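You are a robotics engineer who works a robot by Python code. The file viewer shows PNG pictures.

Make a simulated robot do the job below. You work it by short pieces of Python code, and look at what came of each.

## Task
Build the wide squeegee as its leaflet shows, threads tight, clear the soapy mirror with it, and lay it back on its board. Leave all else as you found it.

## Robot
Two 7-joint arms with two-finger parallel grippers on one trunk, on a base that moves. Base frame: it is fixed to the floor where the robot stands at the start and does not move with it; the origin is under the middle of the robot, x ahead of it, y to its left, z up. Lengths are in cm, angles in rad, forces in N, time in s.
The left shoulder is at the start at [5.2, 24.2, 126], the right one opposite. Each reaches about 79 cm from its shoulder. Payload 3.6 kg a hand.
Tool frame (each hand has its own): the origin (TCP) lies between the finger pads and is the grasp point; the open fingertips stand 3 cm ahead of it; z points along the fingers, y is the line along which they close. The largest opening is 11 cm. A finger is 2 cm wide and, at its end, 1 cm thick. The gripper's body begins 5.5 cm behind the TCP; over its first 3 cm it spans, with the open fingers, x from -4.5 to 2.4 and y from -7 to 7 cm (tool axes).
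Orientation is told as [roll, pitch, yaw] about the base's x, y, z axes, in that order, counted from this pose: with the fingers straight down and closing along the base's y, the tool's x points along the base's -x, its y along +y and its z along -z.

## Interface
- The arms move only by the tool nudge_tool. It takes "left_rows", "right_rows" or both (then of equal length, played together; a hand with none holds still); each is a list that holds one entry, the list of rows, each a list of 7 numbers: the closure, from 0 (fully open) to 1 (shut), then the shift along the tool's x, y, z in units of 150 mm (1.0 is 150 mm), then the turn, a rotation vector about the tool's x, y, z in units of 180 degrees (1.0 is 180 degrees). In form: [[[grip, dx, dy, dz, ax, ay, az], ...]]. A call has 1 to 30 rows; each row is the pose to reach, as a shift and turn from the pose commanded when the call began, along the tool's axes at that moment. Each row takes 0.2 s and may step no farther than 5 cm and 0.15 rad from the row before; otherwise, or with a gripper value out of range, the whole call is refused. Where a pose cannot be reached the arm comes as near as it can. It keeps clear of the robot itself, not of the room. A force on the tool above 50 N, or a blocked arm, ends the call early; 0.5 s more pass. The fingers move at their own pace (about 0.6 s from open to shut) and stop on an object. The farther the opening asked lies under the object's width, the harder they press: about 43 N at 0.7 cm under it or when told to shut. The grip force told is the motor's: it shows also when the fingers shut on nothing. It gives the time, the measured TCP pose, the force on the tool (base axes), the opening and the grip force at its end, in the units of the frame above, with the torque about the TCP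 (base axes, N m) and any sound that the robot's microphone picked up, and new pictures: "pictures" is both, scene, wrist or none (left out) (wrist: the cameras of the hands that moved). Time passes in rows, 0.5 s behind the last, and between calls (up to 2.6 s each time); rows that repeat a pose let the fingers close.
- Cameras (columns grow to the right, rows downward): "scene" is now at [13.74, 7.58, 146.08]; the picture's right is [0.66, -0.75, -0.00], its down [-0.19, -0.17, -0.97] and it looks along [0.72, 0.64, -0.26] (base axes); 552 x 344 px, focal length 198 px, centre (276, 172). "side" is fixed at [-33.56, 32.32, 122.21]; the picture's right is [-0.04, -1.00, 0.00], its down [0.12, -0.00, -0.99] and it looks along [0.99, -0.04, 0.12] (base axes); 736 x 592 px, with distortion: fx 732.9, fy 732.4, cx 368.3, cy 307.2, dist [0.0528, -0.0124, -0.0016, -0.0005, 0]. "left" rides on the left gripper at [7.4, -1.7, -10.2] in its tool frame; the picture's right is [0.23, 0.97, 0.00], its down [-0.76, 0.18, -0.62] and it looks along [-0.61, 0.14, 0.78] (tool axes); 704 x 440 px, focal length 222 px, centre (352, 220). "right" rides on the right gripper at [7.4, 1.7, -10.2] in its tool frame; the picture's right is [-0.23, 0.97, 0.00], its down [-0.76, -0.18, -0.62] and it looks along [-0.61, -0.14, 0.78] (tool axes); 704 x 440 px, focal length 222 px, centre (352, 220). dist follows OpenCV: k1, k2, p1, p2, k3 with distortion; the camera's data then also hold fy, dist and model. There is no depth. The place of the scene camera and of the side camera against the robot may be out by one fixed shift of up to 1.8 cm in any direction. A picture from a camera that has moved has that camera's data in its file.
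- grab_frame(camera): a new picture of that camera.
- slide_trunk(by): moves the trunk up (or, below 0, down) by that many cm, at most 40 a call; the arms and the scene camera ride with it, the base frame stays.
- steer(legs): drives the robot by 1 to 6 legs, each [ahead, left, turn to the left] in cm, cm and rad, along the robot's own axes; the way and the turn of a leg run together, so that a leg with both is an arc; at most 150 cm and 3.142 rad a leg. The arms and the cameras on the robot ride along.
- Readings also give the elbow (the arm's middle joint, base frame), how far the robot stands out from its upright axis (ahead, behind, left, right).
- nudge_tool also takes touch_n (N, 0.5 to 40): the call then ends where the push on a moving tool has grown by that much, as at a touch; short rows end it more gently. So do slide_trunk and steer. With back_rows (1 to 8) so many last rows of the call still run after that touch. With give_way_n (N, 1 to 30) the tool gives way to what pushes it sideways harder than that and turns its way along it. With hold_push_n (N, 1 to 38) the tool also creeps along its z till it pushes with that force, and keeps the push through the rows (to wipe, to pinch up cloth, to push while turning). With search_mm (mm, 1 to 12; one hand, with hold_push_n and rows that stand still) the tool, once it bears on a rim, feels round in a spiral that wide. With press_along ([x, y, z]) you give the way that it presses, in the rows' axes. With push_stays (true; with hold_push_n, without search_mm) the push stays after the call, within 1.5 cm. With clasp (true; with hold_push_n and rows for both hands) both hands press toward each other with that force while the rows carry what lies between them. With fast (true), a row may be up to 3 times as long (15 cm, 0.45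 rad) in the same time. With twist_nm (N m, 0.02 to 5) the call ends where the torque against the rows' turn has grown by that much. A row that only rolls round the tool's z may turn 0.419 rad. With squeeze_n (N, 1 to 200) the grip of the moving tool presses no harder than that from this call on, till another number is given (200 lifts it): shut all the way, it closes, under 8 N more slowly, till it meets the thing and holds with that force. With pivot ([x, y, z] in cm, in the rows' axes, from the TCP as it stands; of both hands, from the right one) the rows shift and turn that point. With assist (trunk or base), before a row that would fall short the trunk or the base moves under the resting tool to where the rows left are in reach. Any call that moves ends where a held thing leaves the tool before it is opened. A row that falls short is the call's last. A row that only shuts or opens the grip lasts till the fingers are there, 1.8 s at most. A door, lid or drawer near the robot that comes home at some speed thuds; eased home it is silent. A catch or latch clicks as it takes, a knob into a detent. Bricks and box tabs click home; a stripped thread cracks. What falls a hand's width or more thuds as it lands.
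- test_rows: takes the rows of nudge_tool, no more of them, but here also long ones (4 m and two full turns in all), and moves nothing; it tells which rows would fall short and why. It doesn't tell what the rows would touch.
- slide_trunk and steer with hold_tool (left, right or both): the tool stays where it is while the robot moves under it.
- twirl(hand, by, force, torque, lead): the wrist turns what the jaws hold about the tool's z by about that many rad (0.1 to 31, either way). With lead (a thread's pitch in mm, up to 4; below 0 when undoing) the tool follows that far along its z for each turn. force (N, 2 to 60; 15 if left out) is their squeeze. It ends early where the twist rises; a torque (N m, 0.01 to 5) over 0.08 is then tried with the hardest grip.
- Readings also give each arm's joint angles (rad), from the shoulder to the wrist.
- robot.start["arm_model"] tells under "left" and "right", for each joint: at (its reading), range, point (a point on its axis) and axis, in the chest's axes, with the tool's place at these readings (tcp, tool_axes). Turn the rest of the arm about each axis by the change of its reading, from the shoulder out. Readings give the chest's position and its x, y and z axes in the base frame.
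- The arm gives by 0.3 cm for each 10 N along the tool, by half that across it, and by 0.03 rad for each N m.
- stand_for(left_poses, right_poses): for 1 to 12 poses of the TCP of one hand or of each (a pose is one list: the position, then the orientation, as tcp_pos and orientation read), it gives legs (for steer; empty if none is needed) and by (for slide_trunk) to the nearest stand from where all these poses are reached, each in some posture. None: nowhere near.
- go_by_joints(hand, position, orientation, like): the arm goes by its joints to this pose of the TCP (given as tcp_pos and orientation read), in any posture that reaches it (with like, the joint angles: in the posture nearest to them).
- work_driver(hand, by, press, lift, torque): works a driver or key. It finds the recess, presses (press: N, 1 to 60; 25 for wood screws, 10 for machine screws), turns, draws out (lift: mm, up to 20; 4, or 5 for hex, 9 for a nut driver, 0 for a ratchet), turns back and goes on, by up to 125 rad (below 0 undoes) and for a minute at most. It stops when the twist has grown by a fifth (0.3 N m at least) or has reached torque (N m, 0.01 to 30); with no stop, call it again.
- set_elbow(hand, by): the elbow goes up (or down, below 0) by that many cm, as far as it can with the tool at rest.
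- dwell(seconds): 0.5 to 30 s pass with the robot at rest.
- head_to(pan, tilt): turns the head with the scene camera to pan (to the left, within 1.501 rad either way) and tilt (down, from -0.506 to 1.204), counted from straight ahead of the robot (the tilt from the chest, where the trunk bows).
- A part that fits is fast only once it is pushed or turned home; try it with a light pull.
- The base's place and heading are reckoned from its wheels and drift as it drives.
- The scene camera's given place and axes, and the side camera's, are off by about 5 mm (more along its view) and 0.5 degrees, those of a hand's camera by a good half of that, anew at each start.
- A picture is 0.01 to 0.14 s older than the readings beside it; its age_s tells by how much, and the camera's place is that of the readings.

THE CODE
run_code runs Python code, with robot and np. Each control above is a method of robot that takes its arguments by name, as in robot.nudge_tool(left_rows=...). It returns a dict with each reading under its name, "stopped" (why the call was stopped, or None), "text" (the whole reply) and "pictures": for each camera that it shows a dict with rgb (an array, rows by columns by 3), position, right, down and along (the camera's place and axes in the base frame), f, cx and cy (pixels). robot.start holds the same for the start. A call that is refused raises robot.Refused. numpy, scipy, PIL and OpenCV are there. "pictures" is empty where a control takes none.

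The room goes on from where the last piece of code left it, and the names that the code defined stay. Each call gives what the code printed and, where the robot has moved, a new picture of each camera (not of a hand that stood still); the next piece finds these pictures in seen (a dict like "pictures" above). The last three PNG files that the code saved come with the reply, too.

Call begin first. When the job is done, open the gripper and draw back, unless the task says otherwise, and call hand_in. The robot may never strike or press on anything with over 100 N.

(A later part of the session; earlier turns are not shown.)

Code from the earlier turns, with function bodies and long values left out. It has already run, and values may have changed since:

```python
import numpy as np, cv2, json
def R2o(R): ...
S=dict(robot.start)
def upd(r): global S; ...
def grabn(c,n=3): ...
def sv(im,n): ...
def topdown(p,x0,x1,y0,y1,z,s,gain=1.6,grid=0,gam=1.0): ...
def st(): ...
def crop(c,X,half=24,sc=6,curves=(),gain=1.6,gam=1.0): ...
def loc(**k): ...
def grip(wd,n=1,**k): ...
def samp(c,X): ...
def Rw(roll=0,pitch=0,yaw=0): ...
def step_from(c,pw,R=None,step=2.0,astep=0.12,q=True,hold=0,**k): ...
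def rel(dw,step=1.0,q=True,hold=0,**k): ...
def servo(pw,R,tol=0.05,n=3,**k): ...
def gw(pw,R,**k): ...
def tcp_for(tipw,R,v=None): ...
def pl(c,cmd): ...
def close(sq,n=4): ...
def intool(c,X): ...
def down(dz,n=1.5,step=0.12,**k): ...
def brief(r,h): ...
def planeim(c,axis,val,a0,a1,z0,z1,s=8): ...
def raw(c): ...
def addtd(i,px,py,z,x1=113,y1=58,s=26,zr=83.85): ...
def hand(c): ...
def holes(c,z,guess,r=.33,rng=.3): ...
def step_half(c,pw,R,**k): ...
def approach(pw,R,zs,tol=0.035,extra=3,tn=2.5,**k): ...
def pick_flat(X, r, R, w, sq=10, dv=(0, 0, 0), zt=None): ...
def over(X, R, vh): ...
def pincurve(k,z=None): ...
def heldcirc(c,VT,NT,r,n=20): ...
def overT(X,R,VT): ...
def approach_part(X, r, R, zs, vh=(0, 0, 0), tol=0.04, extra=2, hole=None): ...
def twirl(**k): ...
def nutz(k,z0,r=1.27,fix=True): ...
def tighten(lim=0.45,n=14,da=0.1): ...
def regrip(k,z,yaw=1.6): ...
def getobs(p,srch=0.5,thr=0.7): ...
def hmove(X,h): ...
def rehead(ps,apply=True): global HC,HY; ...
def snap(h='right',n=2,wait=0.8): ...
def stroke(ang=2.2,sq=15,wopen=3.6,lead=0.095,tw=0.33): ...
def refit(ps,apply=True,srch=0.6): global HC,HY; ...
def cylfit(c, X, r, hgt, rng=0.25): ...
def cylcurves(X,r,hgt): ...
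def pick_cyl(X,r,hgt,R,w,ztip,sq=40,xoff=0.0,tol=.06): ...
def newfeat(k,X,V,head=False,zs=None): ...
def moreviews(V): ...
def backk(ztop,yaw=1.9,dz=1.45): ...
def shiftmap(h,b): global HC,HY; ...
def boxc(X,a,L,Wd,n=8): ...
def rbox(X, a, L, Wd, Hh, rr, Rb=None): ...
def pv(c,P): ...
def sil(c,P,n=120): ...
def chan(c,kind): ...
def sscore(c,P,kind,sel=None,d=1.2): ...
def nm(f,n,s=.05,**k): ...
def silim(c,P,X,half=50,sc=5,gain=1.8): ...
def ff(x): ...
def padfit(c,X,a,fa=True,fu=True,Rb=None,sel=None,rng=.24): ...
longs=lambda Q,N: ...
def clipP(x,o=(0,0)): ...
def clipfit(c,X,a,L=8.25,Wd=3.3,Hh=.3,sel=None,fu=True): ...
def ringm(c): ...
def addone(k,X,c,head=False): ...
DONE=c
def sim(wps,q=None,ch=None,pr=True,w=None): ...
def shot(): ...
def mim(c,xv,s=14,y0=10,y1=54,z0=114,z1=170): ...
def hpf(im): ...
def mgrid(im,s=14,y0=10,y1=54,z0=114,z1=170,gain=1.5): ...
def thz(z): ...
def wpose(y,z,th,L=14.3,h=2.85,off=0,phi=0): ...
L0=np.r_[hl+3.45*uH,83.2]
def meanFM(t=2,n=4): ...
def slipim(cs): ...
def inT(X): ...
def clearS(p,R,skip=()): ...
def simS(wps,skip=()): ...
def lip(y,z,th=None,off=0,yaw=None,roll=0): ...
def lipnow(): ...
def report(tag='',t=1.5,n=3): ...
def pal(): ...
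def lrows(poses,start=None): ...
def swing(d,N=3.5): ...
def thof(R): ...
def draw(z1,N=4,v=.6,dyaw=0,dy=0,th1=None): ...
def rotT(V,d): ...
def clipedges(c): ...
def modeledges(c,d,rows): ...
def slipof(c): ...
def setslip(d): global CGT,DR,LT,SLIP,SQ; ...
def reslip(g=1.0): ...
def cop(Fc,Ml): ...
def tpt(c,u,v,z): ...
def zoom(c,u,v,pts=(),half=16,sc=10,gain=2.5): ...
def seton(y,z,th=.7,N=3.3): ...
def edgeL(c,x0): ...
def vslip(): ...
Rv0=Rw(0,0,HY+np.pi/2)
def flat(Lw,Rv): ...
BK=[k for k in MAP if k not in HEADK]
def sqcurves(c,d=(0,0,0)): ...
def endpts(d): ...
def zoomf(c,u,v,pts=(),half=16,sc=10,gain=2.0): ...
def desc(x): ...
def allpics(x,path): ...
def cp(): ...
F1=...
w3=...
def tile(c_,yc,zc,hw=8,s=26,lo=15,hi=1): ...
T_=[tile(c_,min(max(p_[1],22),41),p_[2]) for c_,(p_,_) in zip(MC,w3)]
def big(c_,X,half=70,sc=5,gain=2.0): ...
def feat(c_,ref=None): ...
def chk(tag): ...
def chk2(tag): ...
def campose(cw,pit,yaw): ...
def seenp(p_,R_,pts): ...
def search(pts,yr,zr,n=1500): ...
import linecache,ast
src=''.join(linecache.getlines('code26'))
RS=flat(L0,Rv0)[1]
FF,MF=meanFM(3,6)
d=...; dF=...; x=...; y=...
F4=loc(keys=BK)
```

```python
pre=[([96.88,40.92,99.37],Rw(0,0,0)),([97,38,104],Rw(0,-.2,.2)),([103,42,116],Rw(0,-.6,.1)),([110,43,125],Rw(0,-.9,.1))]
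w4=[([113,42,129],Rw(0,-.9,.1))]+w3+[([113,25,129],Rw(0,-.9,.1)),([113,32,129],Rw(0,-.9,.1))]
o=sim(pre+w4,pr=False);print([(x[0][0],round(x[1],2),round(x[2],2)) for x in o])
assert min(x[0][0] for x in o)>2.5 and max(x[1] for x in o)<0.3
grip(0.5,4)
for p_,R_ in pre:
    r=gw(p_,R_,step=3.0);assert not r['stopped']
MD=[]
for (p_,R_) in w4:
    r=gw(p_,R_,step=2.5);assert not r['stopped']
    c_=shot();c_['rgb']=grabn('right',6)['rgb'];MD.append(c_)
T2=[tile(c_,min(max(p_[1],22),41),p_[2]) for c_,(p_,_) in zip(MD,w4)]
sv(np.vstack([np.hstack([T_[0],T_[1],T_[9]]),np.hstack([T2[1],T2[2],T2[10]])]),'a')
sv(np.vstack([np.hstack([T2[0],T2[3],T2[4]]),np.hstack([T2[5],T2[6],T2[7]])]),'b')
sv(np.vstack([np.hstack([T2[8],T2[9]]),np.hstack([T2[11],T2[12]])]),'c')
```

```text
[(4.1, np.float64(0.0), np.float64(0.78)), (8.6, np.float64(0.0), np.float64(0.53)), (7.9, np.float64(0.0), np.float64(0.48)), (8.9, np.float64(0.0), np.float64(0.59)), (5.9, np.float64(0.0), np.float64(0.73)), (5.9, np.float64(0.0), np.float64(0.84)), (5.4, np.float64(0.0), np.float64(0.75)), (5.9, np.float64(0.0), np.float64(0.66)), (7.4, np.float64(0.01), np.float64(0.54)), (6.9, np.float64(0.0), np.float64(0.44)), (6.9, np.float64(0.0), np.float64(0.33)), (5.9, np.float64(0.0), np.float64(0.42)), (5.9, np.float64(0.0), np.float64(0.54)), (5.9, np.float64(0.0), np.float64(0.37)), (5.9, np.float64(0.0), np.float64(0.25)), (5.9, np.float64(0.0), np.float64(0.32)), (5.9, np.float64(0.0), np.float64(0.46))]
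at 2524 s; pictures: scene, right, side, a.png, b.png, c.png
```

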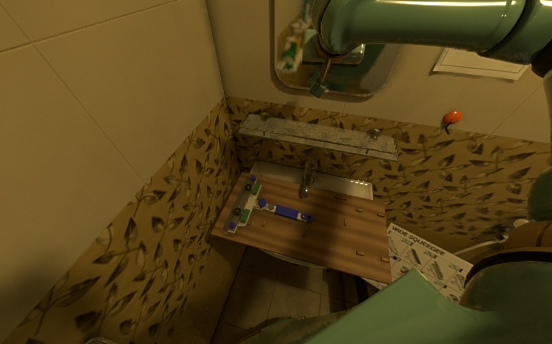

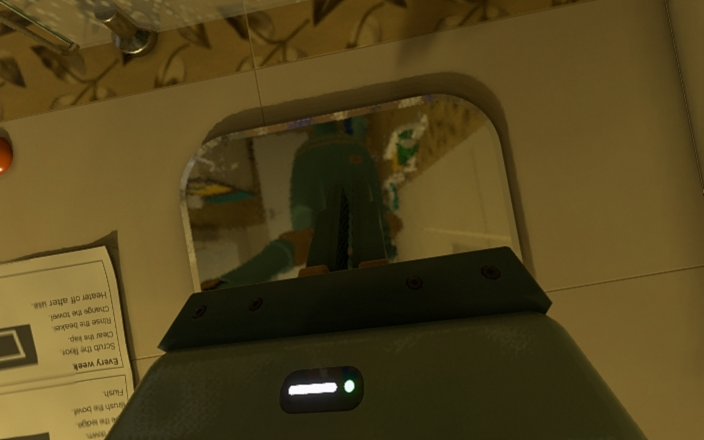

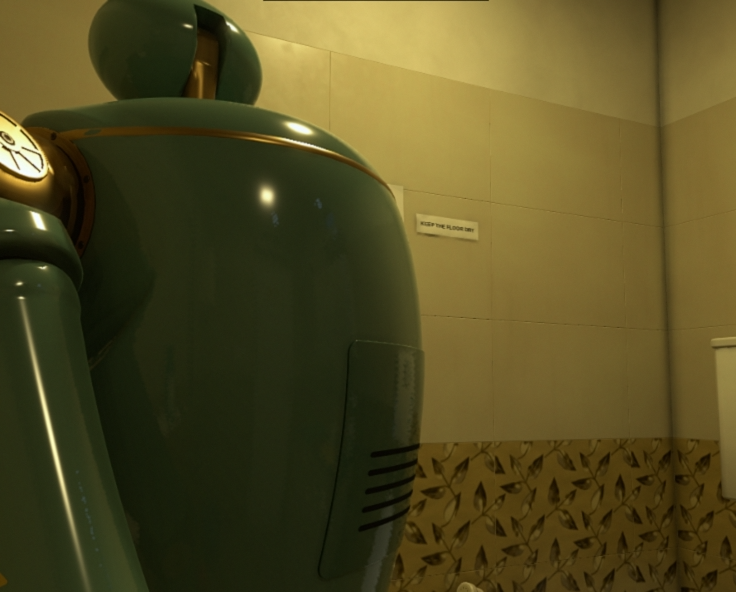

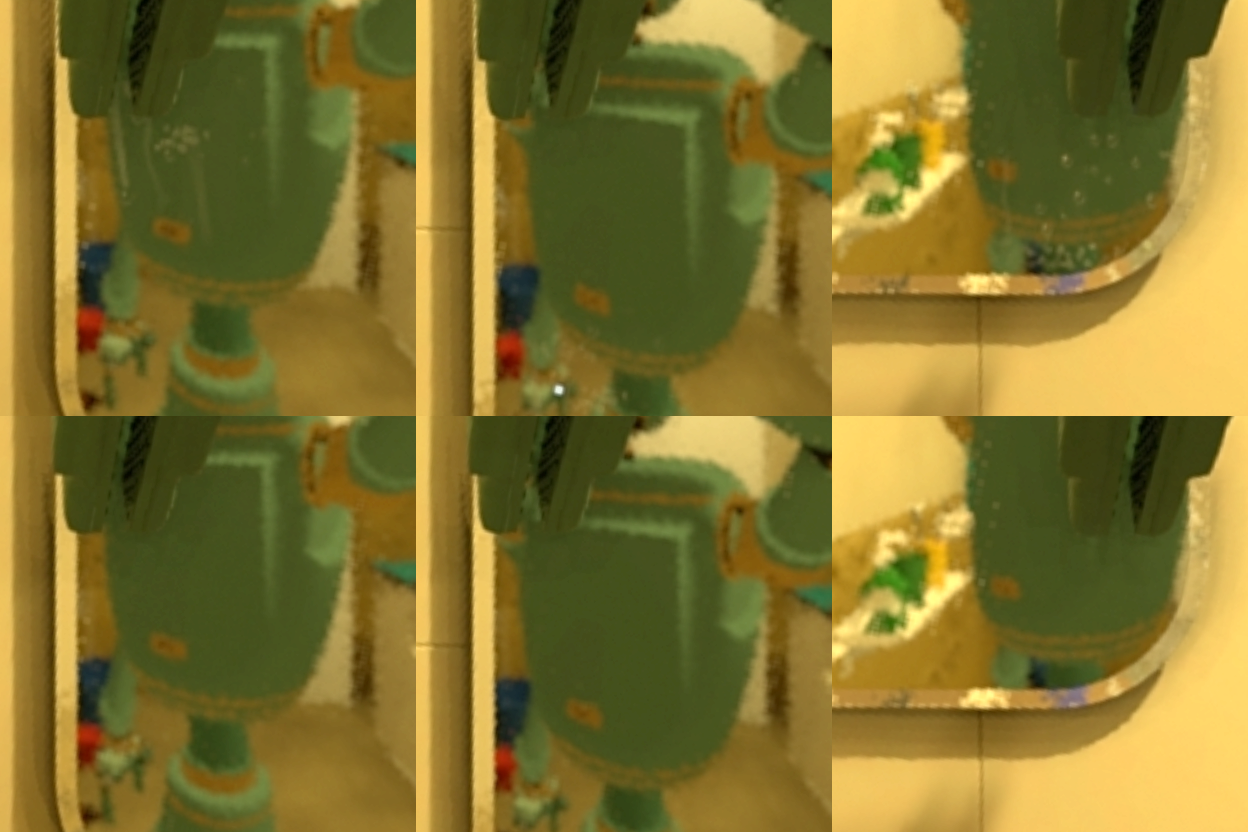

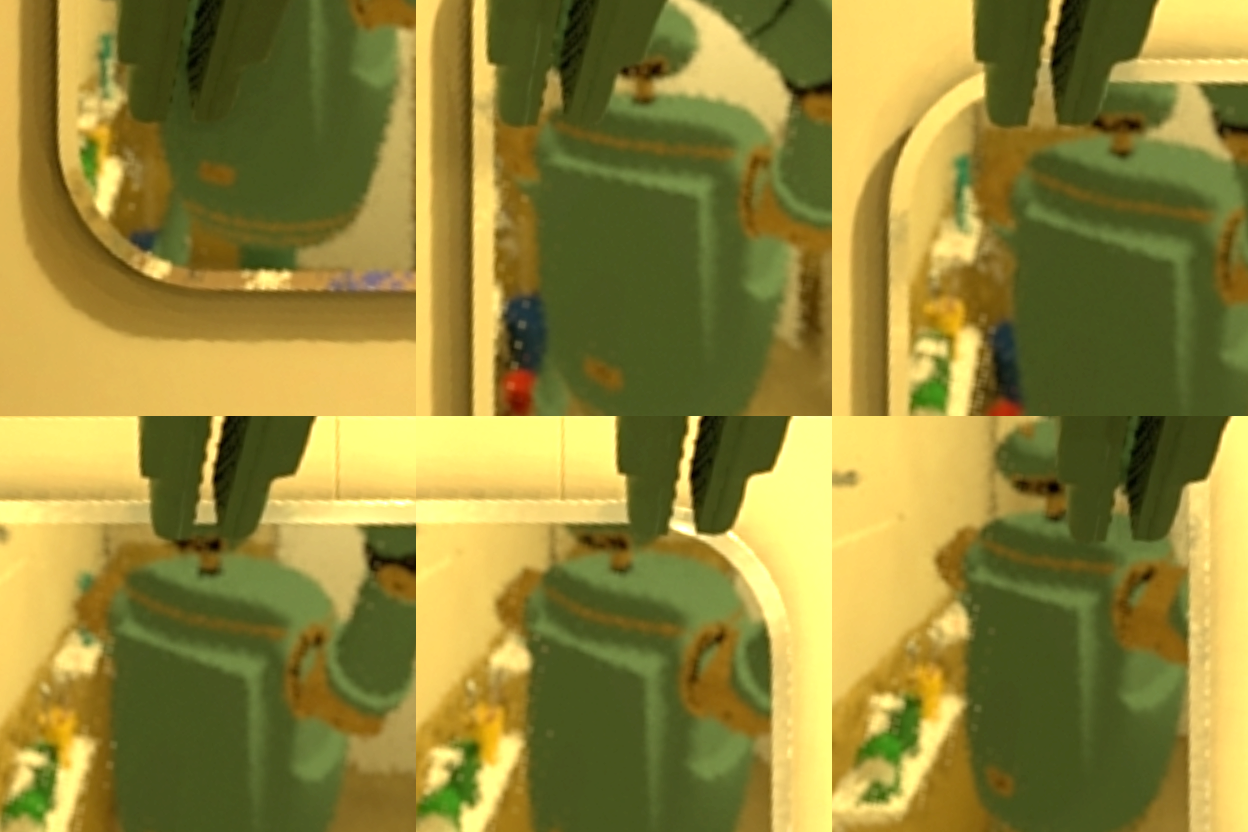

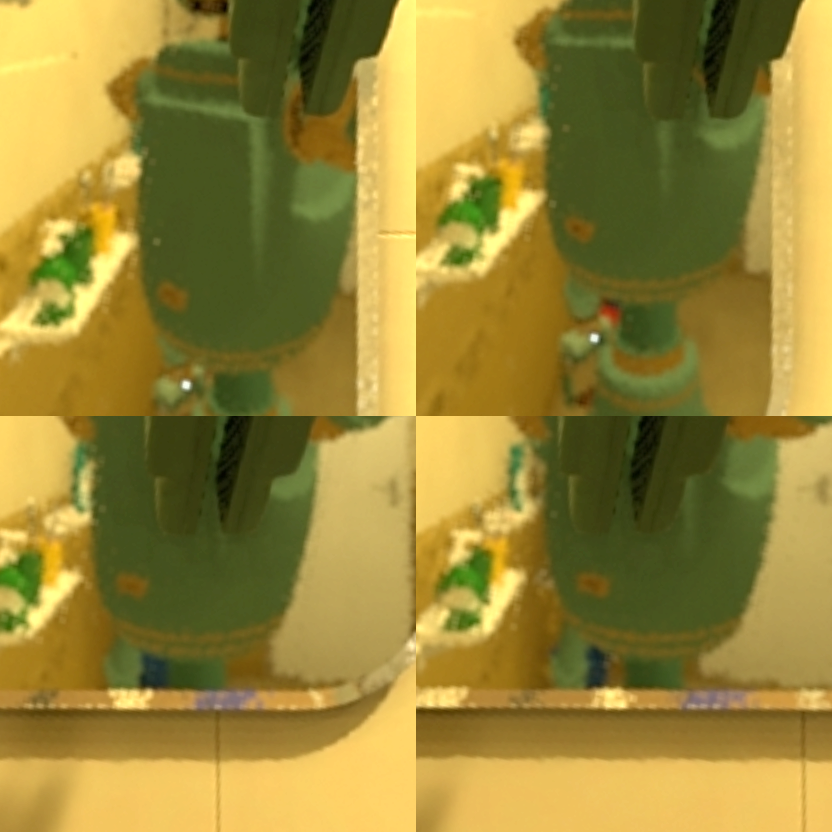

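```python
w5=[([113,26,138],Rw(0,-.9,.1)),([113,26,148],Rw(0,-.9,.1)),([113,26,157],Rw(0,-.9,.1)),([113,35,157],Rw(0,-.9,.1)),([113,35,148],Rw(0,-.9,.1)),([113,35,138],Rw(0,-.9,.1)),([113,47,131],Rw(0,-.9,.0)),([113,47,126],Rw(0,-.9,.0))]
o=sim(w5,pr=False);print([(x[0],round(x[1],2),round(x[2],2)) for x in o])
assert min(x[0][0] for x in o)>2.5 and max(x[1] for x in o)<0.3
ME=[]
for (p_,R_) in w5:
    r=gw(p_,R_,step=2.5);assert not r['stopped']
    c_=shot();c_['rgb']=grabn('right',6)['rgb'];ME.append(c_)
T3=[tile(c_,min(max(p_[1],22),41),p_[2]) for c_,(p_,_) in zip(ME,w5)]
sv(np.vstack([np.hstack(T3[0:3]),np.hstack(T3[3:6])]),'a')
sv(np.hstack(T3[6:8]),'b')
```

```text
[((6.1, 'fing', 'wallF'), np.float64(0.0), np.float64(0.45)), ((6.1, 'fing', 'wallF'), np.float64(0.0), np.float64(0.6)), ((6.1, 'fing', 'wallF'), np.float64(0.0), np.float64(0.48)), ((6.1, 'fing', 'wallF'), np.float64(0.0), np.float64(0.57)), ((6.1, 'fing', 'wallF'), np.float64(0.0), np.float64(0.68)), ((6.1, 'fing', 'wallF'), np.float64(0.0), np.float64(0.64)), ((6.1, 'fing', 'wallF'), np.float64(0.0), np.float64(0.69)), ((6.2, 'fing', 'wallF'), np.float64(0.0), np.float64(0.64))]
at 2541 s; pictures: scene, right, side, a.png, b.png
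```

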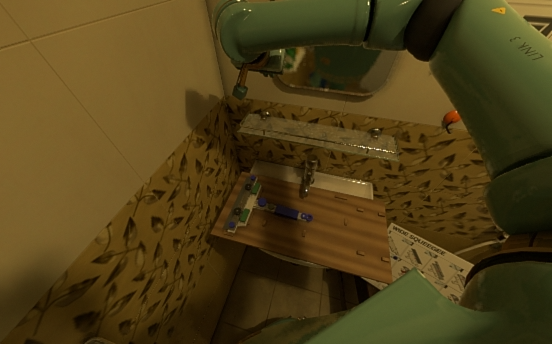

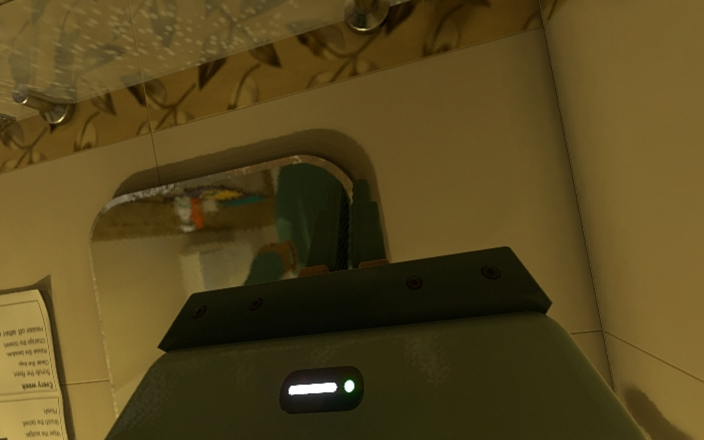

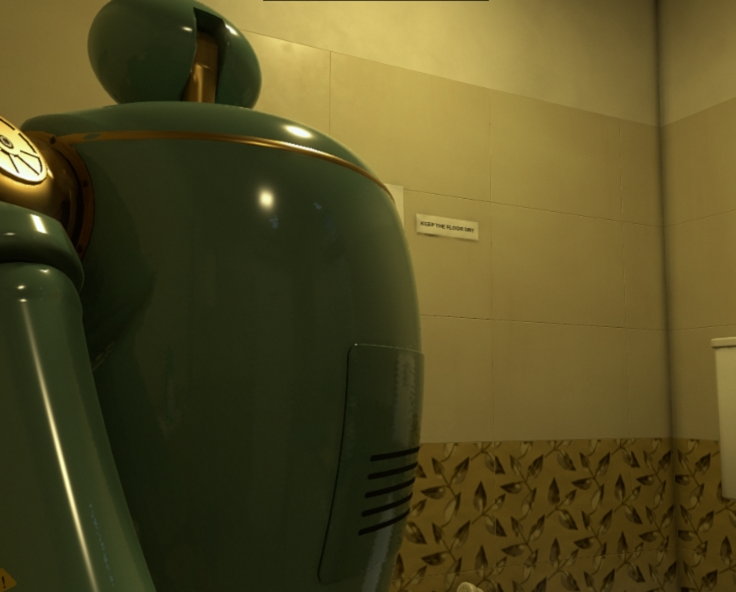

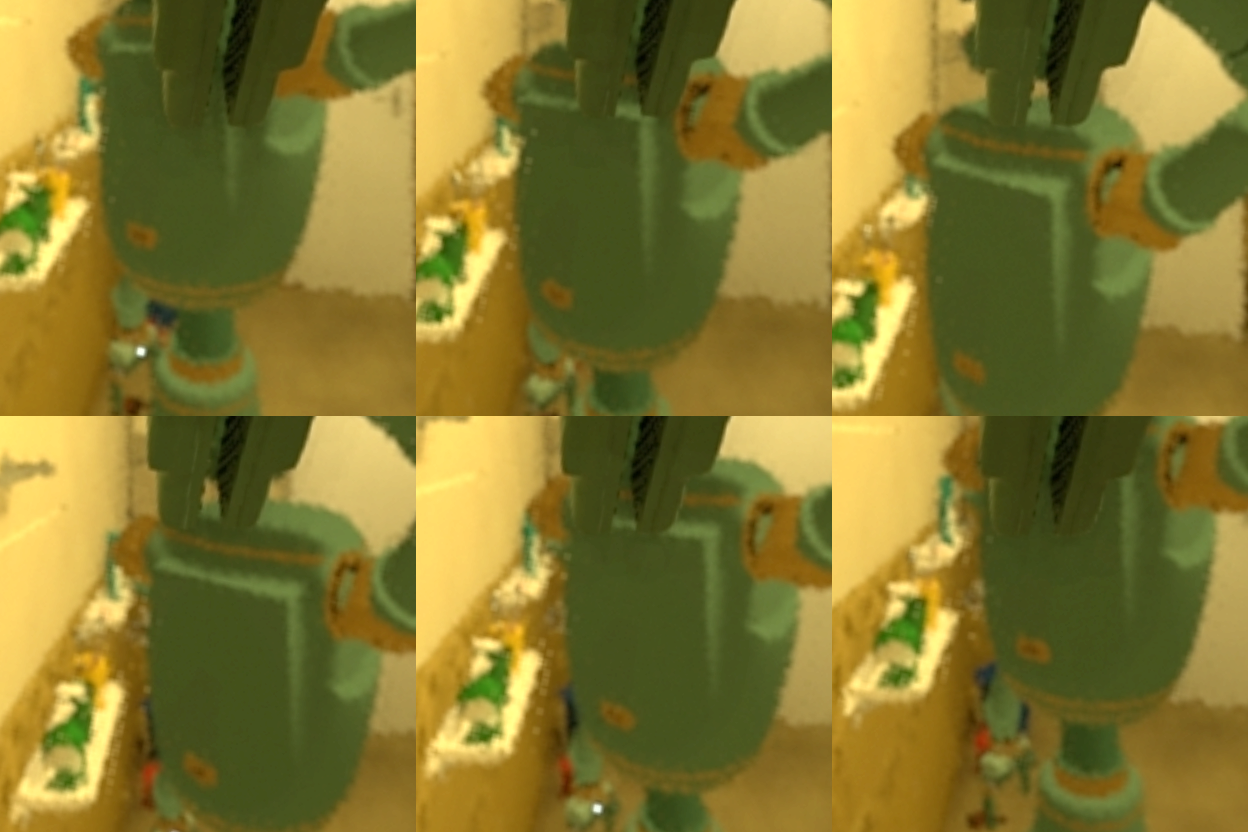

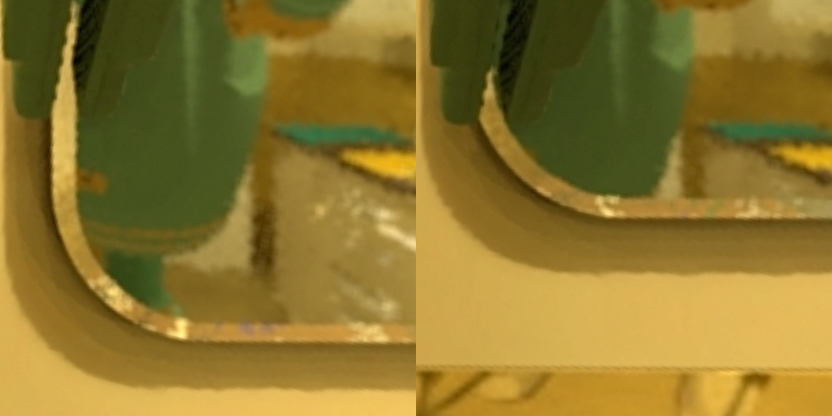

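```python
w6=[([108,43,125],Rw(0,-.9,.1)),([103,42,116],Rw(0,-.6,.1)),([97,38,104],Rw(0,-.2,.2)),([96.88,40.92,99.37],Rw(0,0,0))]
o=sim(w6,w=11)
assert min(x[0][0] for x in o)>2.5 and max(x[1] for x in o)<0.3
gw(*w6[0],step=2.5);grip(11,4)
for p_,R_ in w6[1:]:
    r=gw(p_,R_,step=3.0);assert not r['stopped']
F5=loc(keys=BK);F5['rgb']=grabn('right',6)['rgb']
pts_=[[98.6,46,87],[92.8,53.2,86],[97.7,28.5,85.5]]
sv(np.vstack([np.hstack([crop(c_,X_,30,7,gain=1.9,gam=.85) for X_ in pts_]) for c_ in (DONE,F5)]),'a')
for cand in [[([92,36,108],Rw(0,0,0)),([86,24,112],Rw(0,0,0))],[([92,36,108],Rw(0,0,0)),([85,15,108],Rw(0,0,0)),([80,5,105],Rw(0,0,0))]]:
    sim(cand)
```

```text
[108  43 125] clr (10.6, 'fing', 'wallF') err 0.00 mg 0.50 [ 1.94  0.69 -1.88  1.92  1.56 -1.99  2.5 ] elb [ 99.  14. 141.]
[103  42 116] clr (8.3, 'fing', 'glass') err 0.00 mg 0.48 [ 1.81  0.7  -1.88  1.96  1.66 -1.86  2.52] elb [100.  14. 138.]
[ 97  38 104] clr (7.5, 'fing', 'glass') err 0.00 mg 0.53 [ 1.55  0.8  -1.87  1.98  1.64 -1.57  2.25] elb [100.  11. 131.]
[96.9 40.9 99.4] clr (8.1, 'body', 'glass') err 0.00 mg 0.75 [ 1.43  0.69 -1.82  1.7   1.79 -1.46  2.2 ] elb [100.  14. 128.]
loc [97.08 40.88 99.61] [-0.    -0.004  0.006] read [96.96 40.86 99.6 ] n 7 / 7 med 0.4
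[ 92  36 108] clr (10.7, 'body', 'glass') err 0.00 mg 0.42 [ 1.65  0.85 -1.85  2.1   1.94 -1.6   2.45] elb [100.   9. 134.]
[ 86  24 112] clr (14.6, 'upper', 'wallF') err 2.05 mg 0.02 [ 1.73  1.19 -1.83  2.49  2.08 -1.75  2.55] elb [ 98.  -1. 135.]
[ 92  36 108] clr (10.7, 'body', 'glass') err 0.00 mg 0.42 [ 1.65  0.85 -1.85  2.1   1.94 -1.6   2.45] elb [100.   9. 134.]
[ 85  15 108] clr (14.6, 'upper', 'wallF') err 4.96 mg 0.02 [ 1.38  1.57 -1.71  2.49  1.93 -1.65  2.13] elb [ 91. -11. 133.]
[ 80   5 105] clr (16.7, 'body', 'glass') err 6.86 mg 0.02 [ 1.06  2.09 -1.88  2.49  1.61 -1.02  1.35] elb [ 79. -19. 140.]
at 2549 s; pictures: scene, right, side, a.png
```

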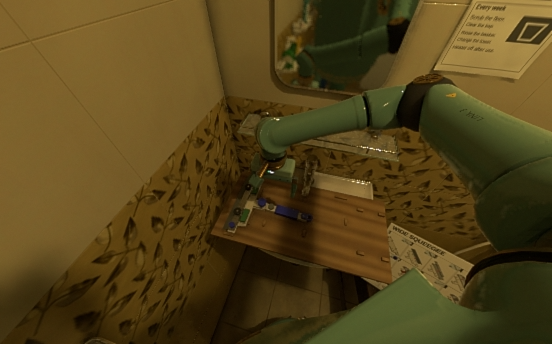

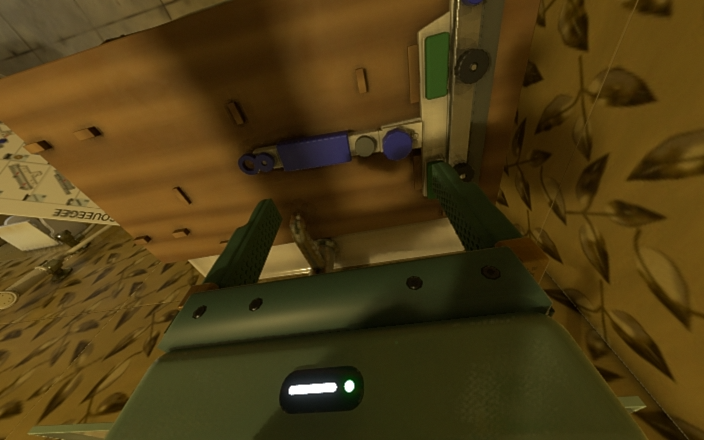

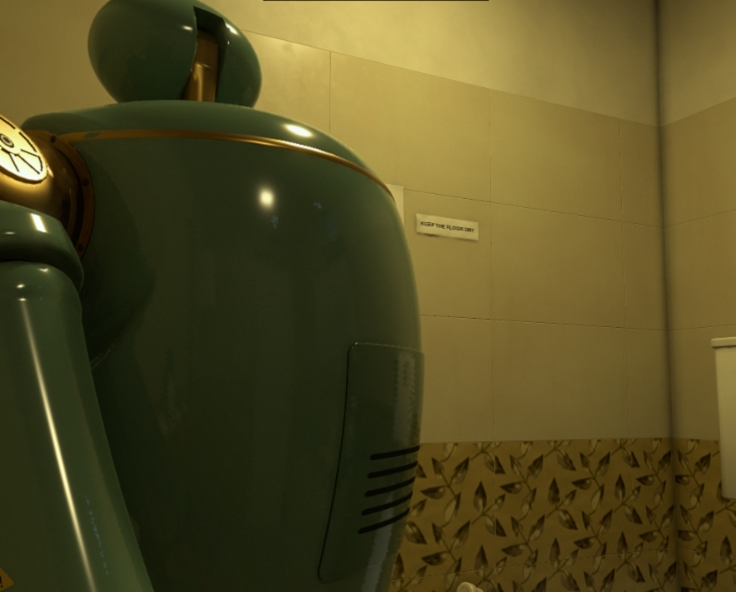

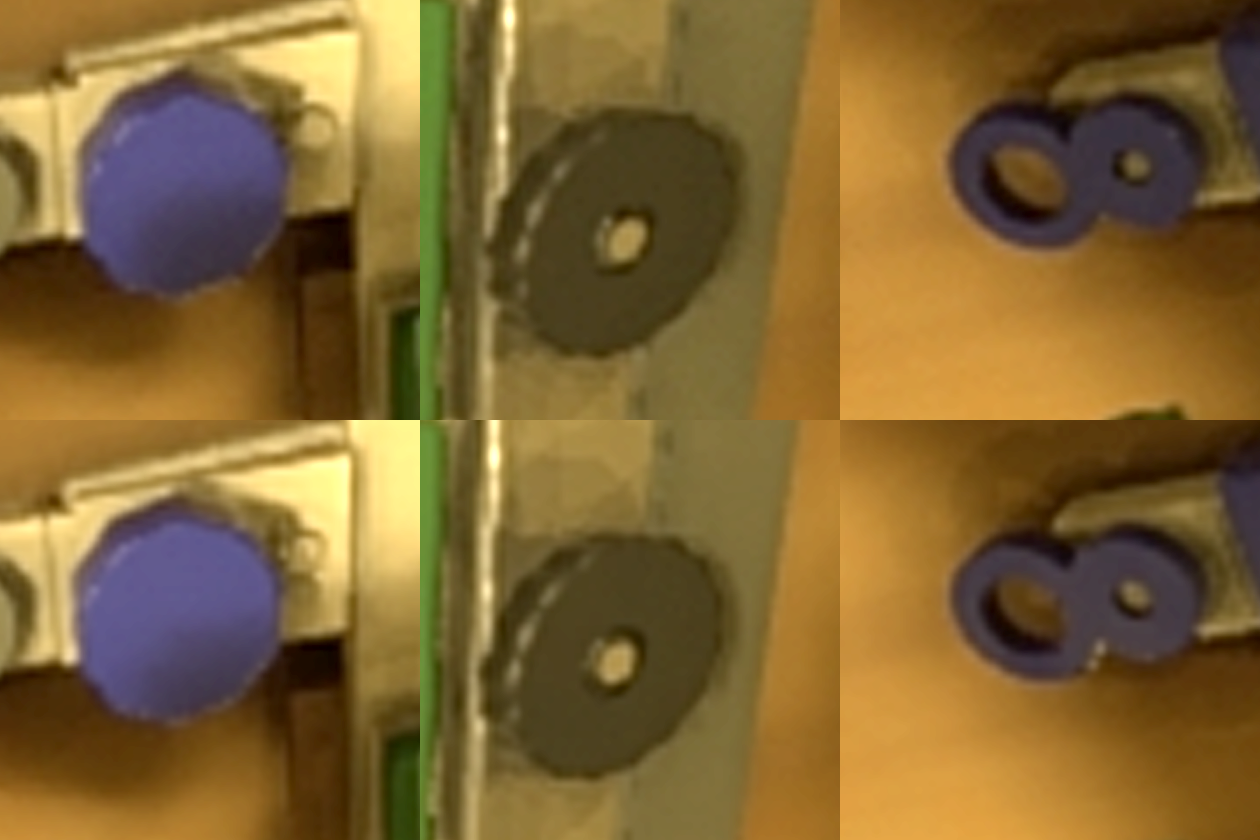

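```python
w7=[([93,38,106],Rw(0,0,0.2)),([89,40,113],Rw(0,0,0.6))]
o=sim(w7)
assert min(x[0][0] for x in o)>2.5 and max(x[1] for x in o)<0.3
for p_,R_ in w7:
    r=gw(p_,R_,step=2.5);assert not r['stopped']
upd(robot.dwell(seconds=3))
print(st(),S['left_gripper_width'],S['right_gripper_width'])
sv(cv2.resize(np.clip(grabn('scene',6)['rgb']*1.4,0,255).astype('u1'),None,fx=2.2,fy=2.2,interpolation=cv2.INTER_CUBIC),'a')
```

```text
[ 93  38 106] clr (9.5, 'body', 'glass') err 0.00 mg 0.52 [ 1.58  0.79 -1.82  1.99  1.9  -1.59  2.2 ] elb [100.  11. 132.]
[ 89  40 113] clr (13.9, 'body', 'glass') err 0.00 mg 0.44 [ 1.71  0.71 -1.75  2.07  2.11 -1.72  2.  ] elb [100.  14. 136.]
tcp [ 88.98  40.29 112.78] [-0.003  0.008  0.601] F [-0.09  0.04  0.  ] w 11.0 elb [100.46  13.96 136.11] q [ 1.71  0.7  -1.76  2.05  2.12 -1.72  1.99] (14.4, 'upper', 'wallF')
None 11.0 11.0
at 2554 s; pictures: scene, right, side, a.png
```

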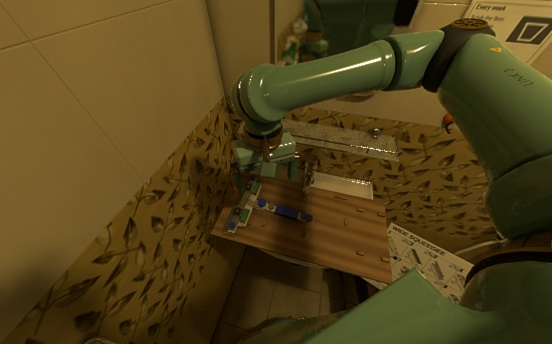

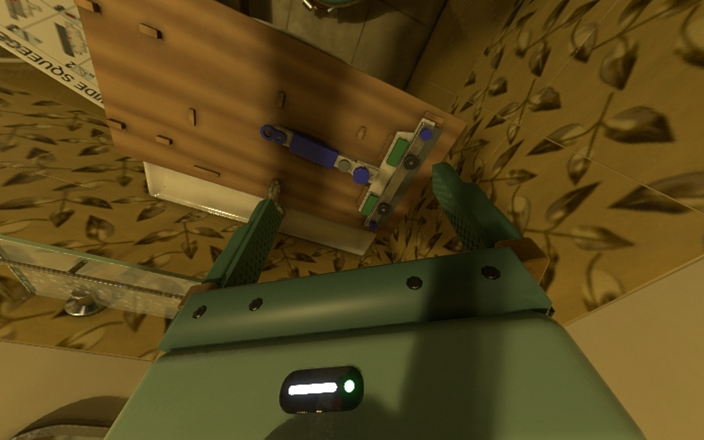

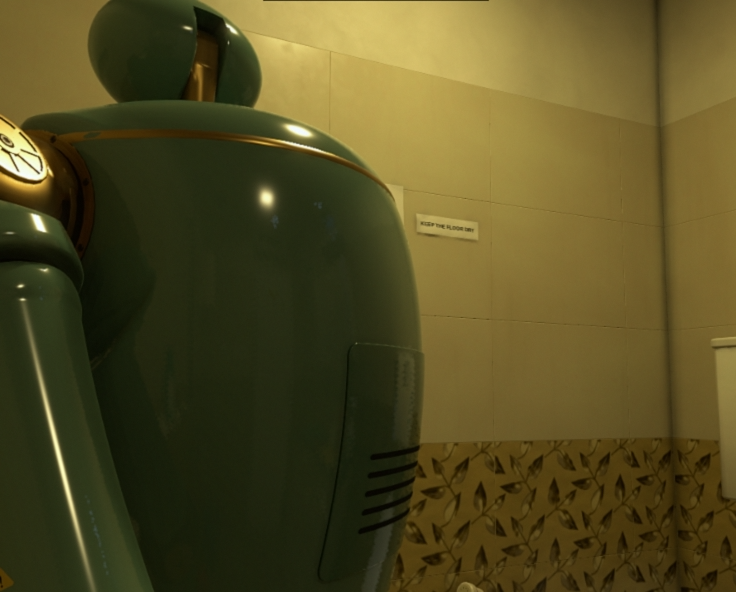

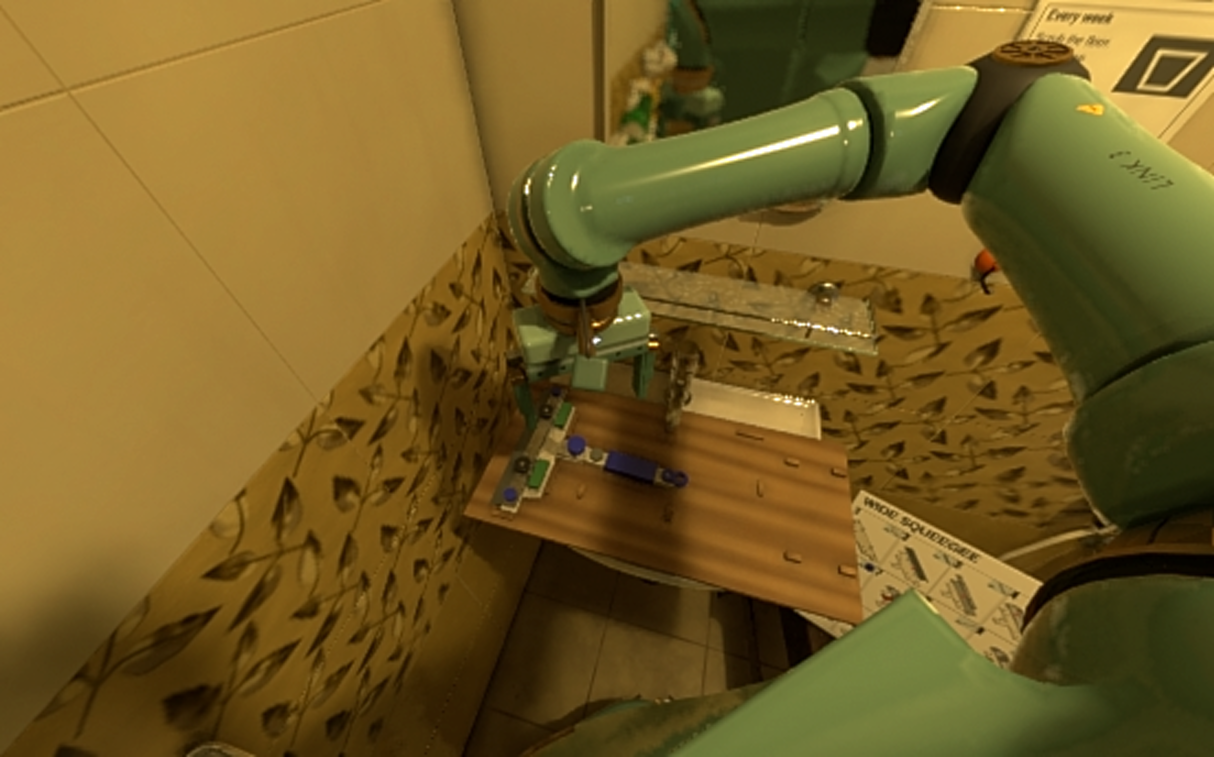

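Request:
hand_in()

```text
Handed in.
```

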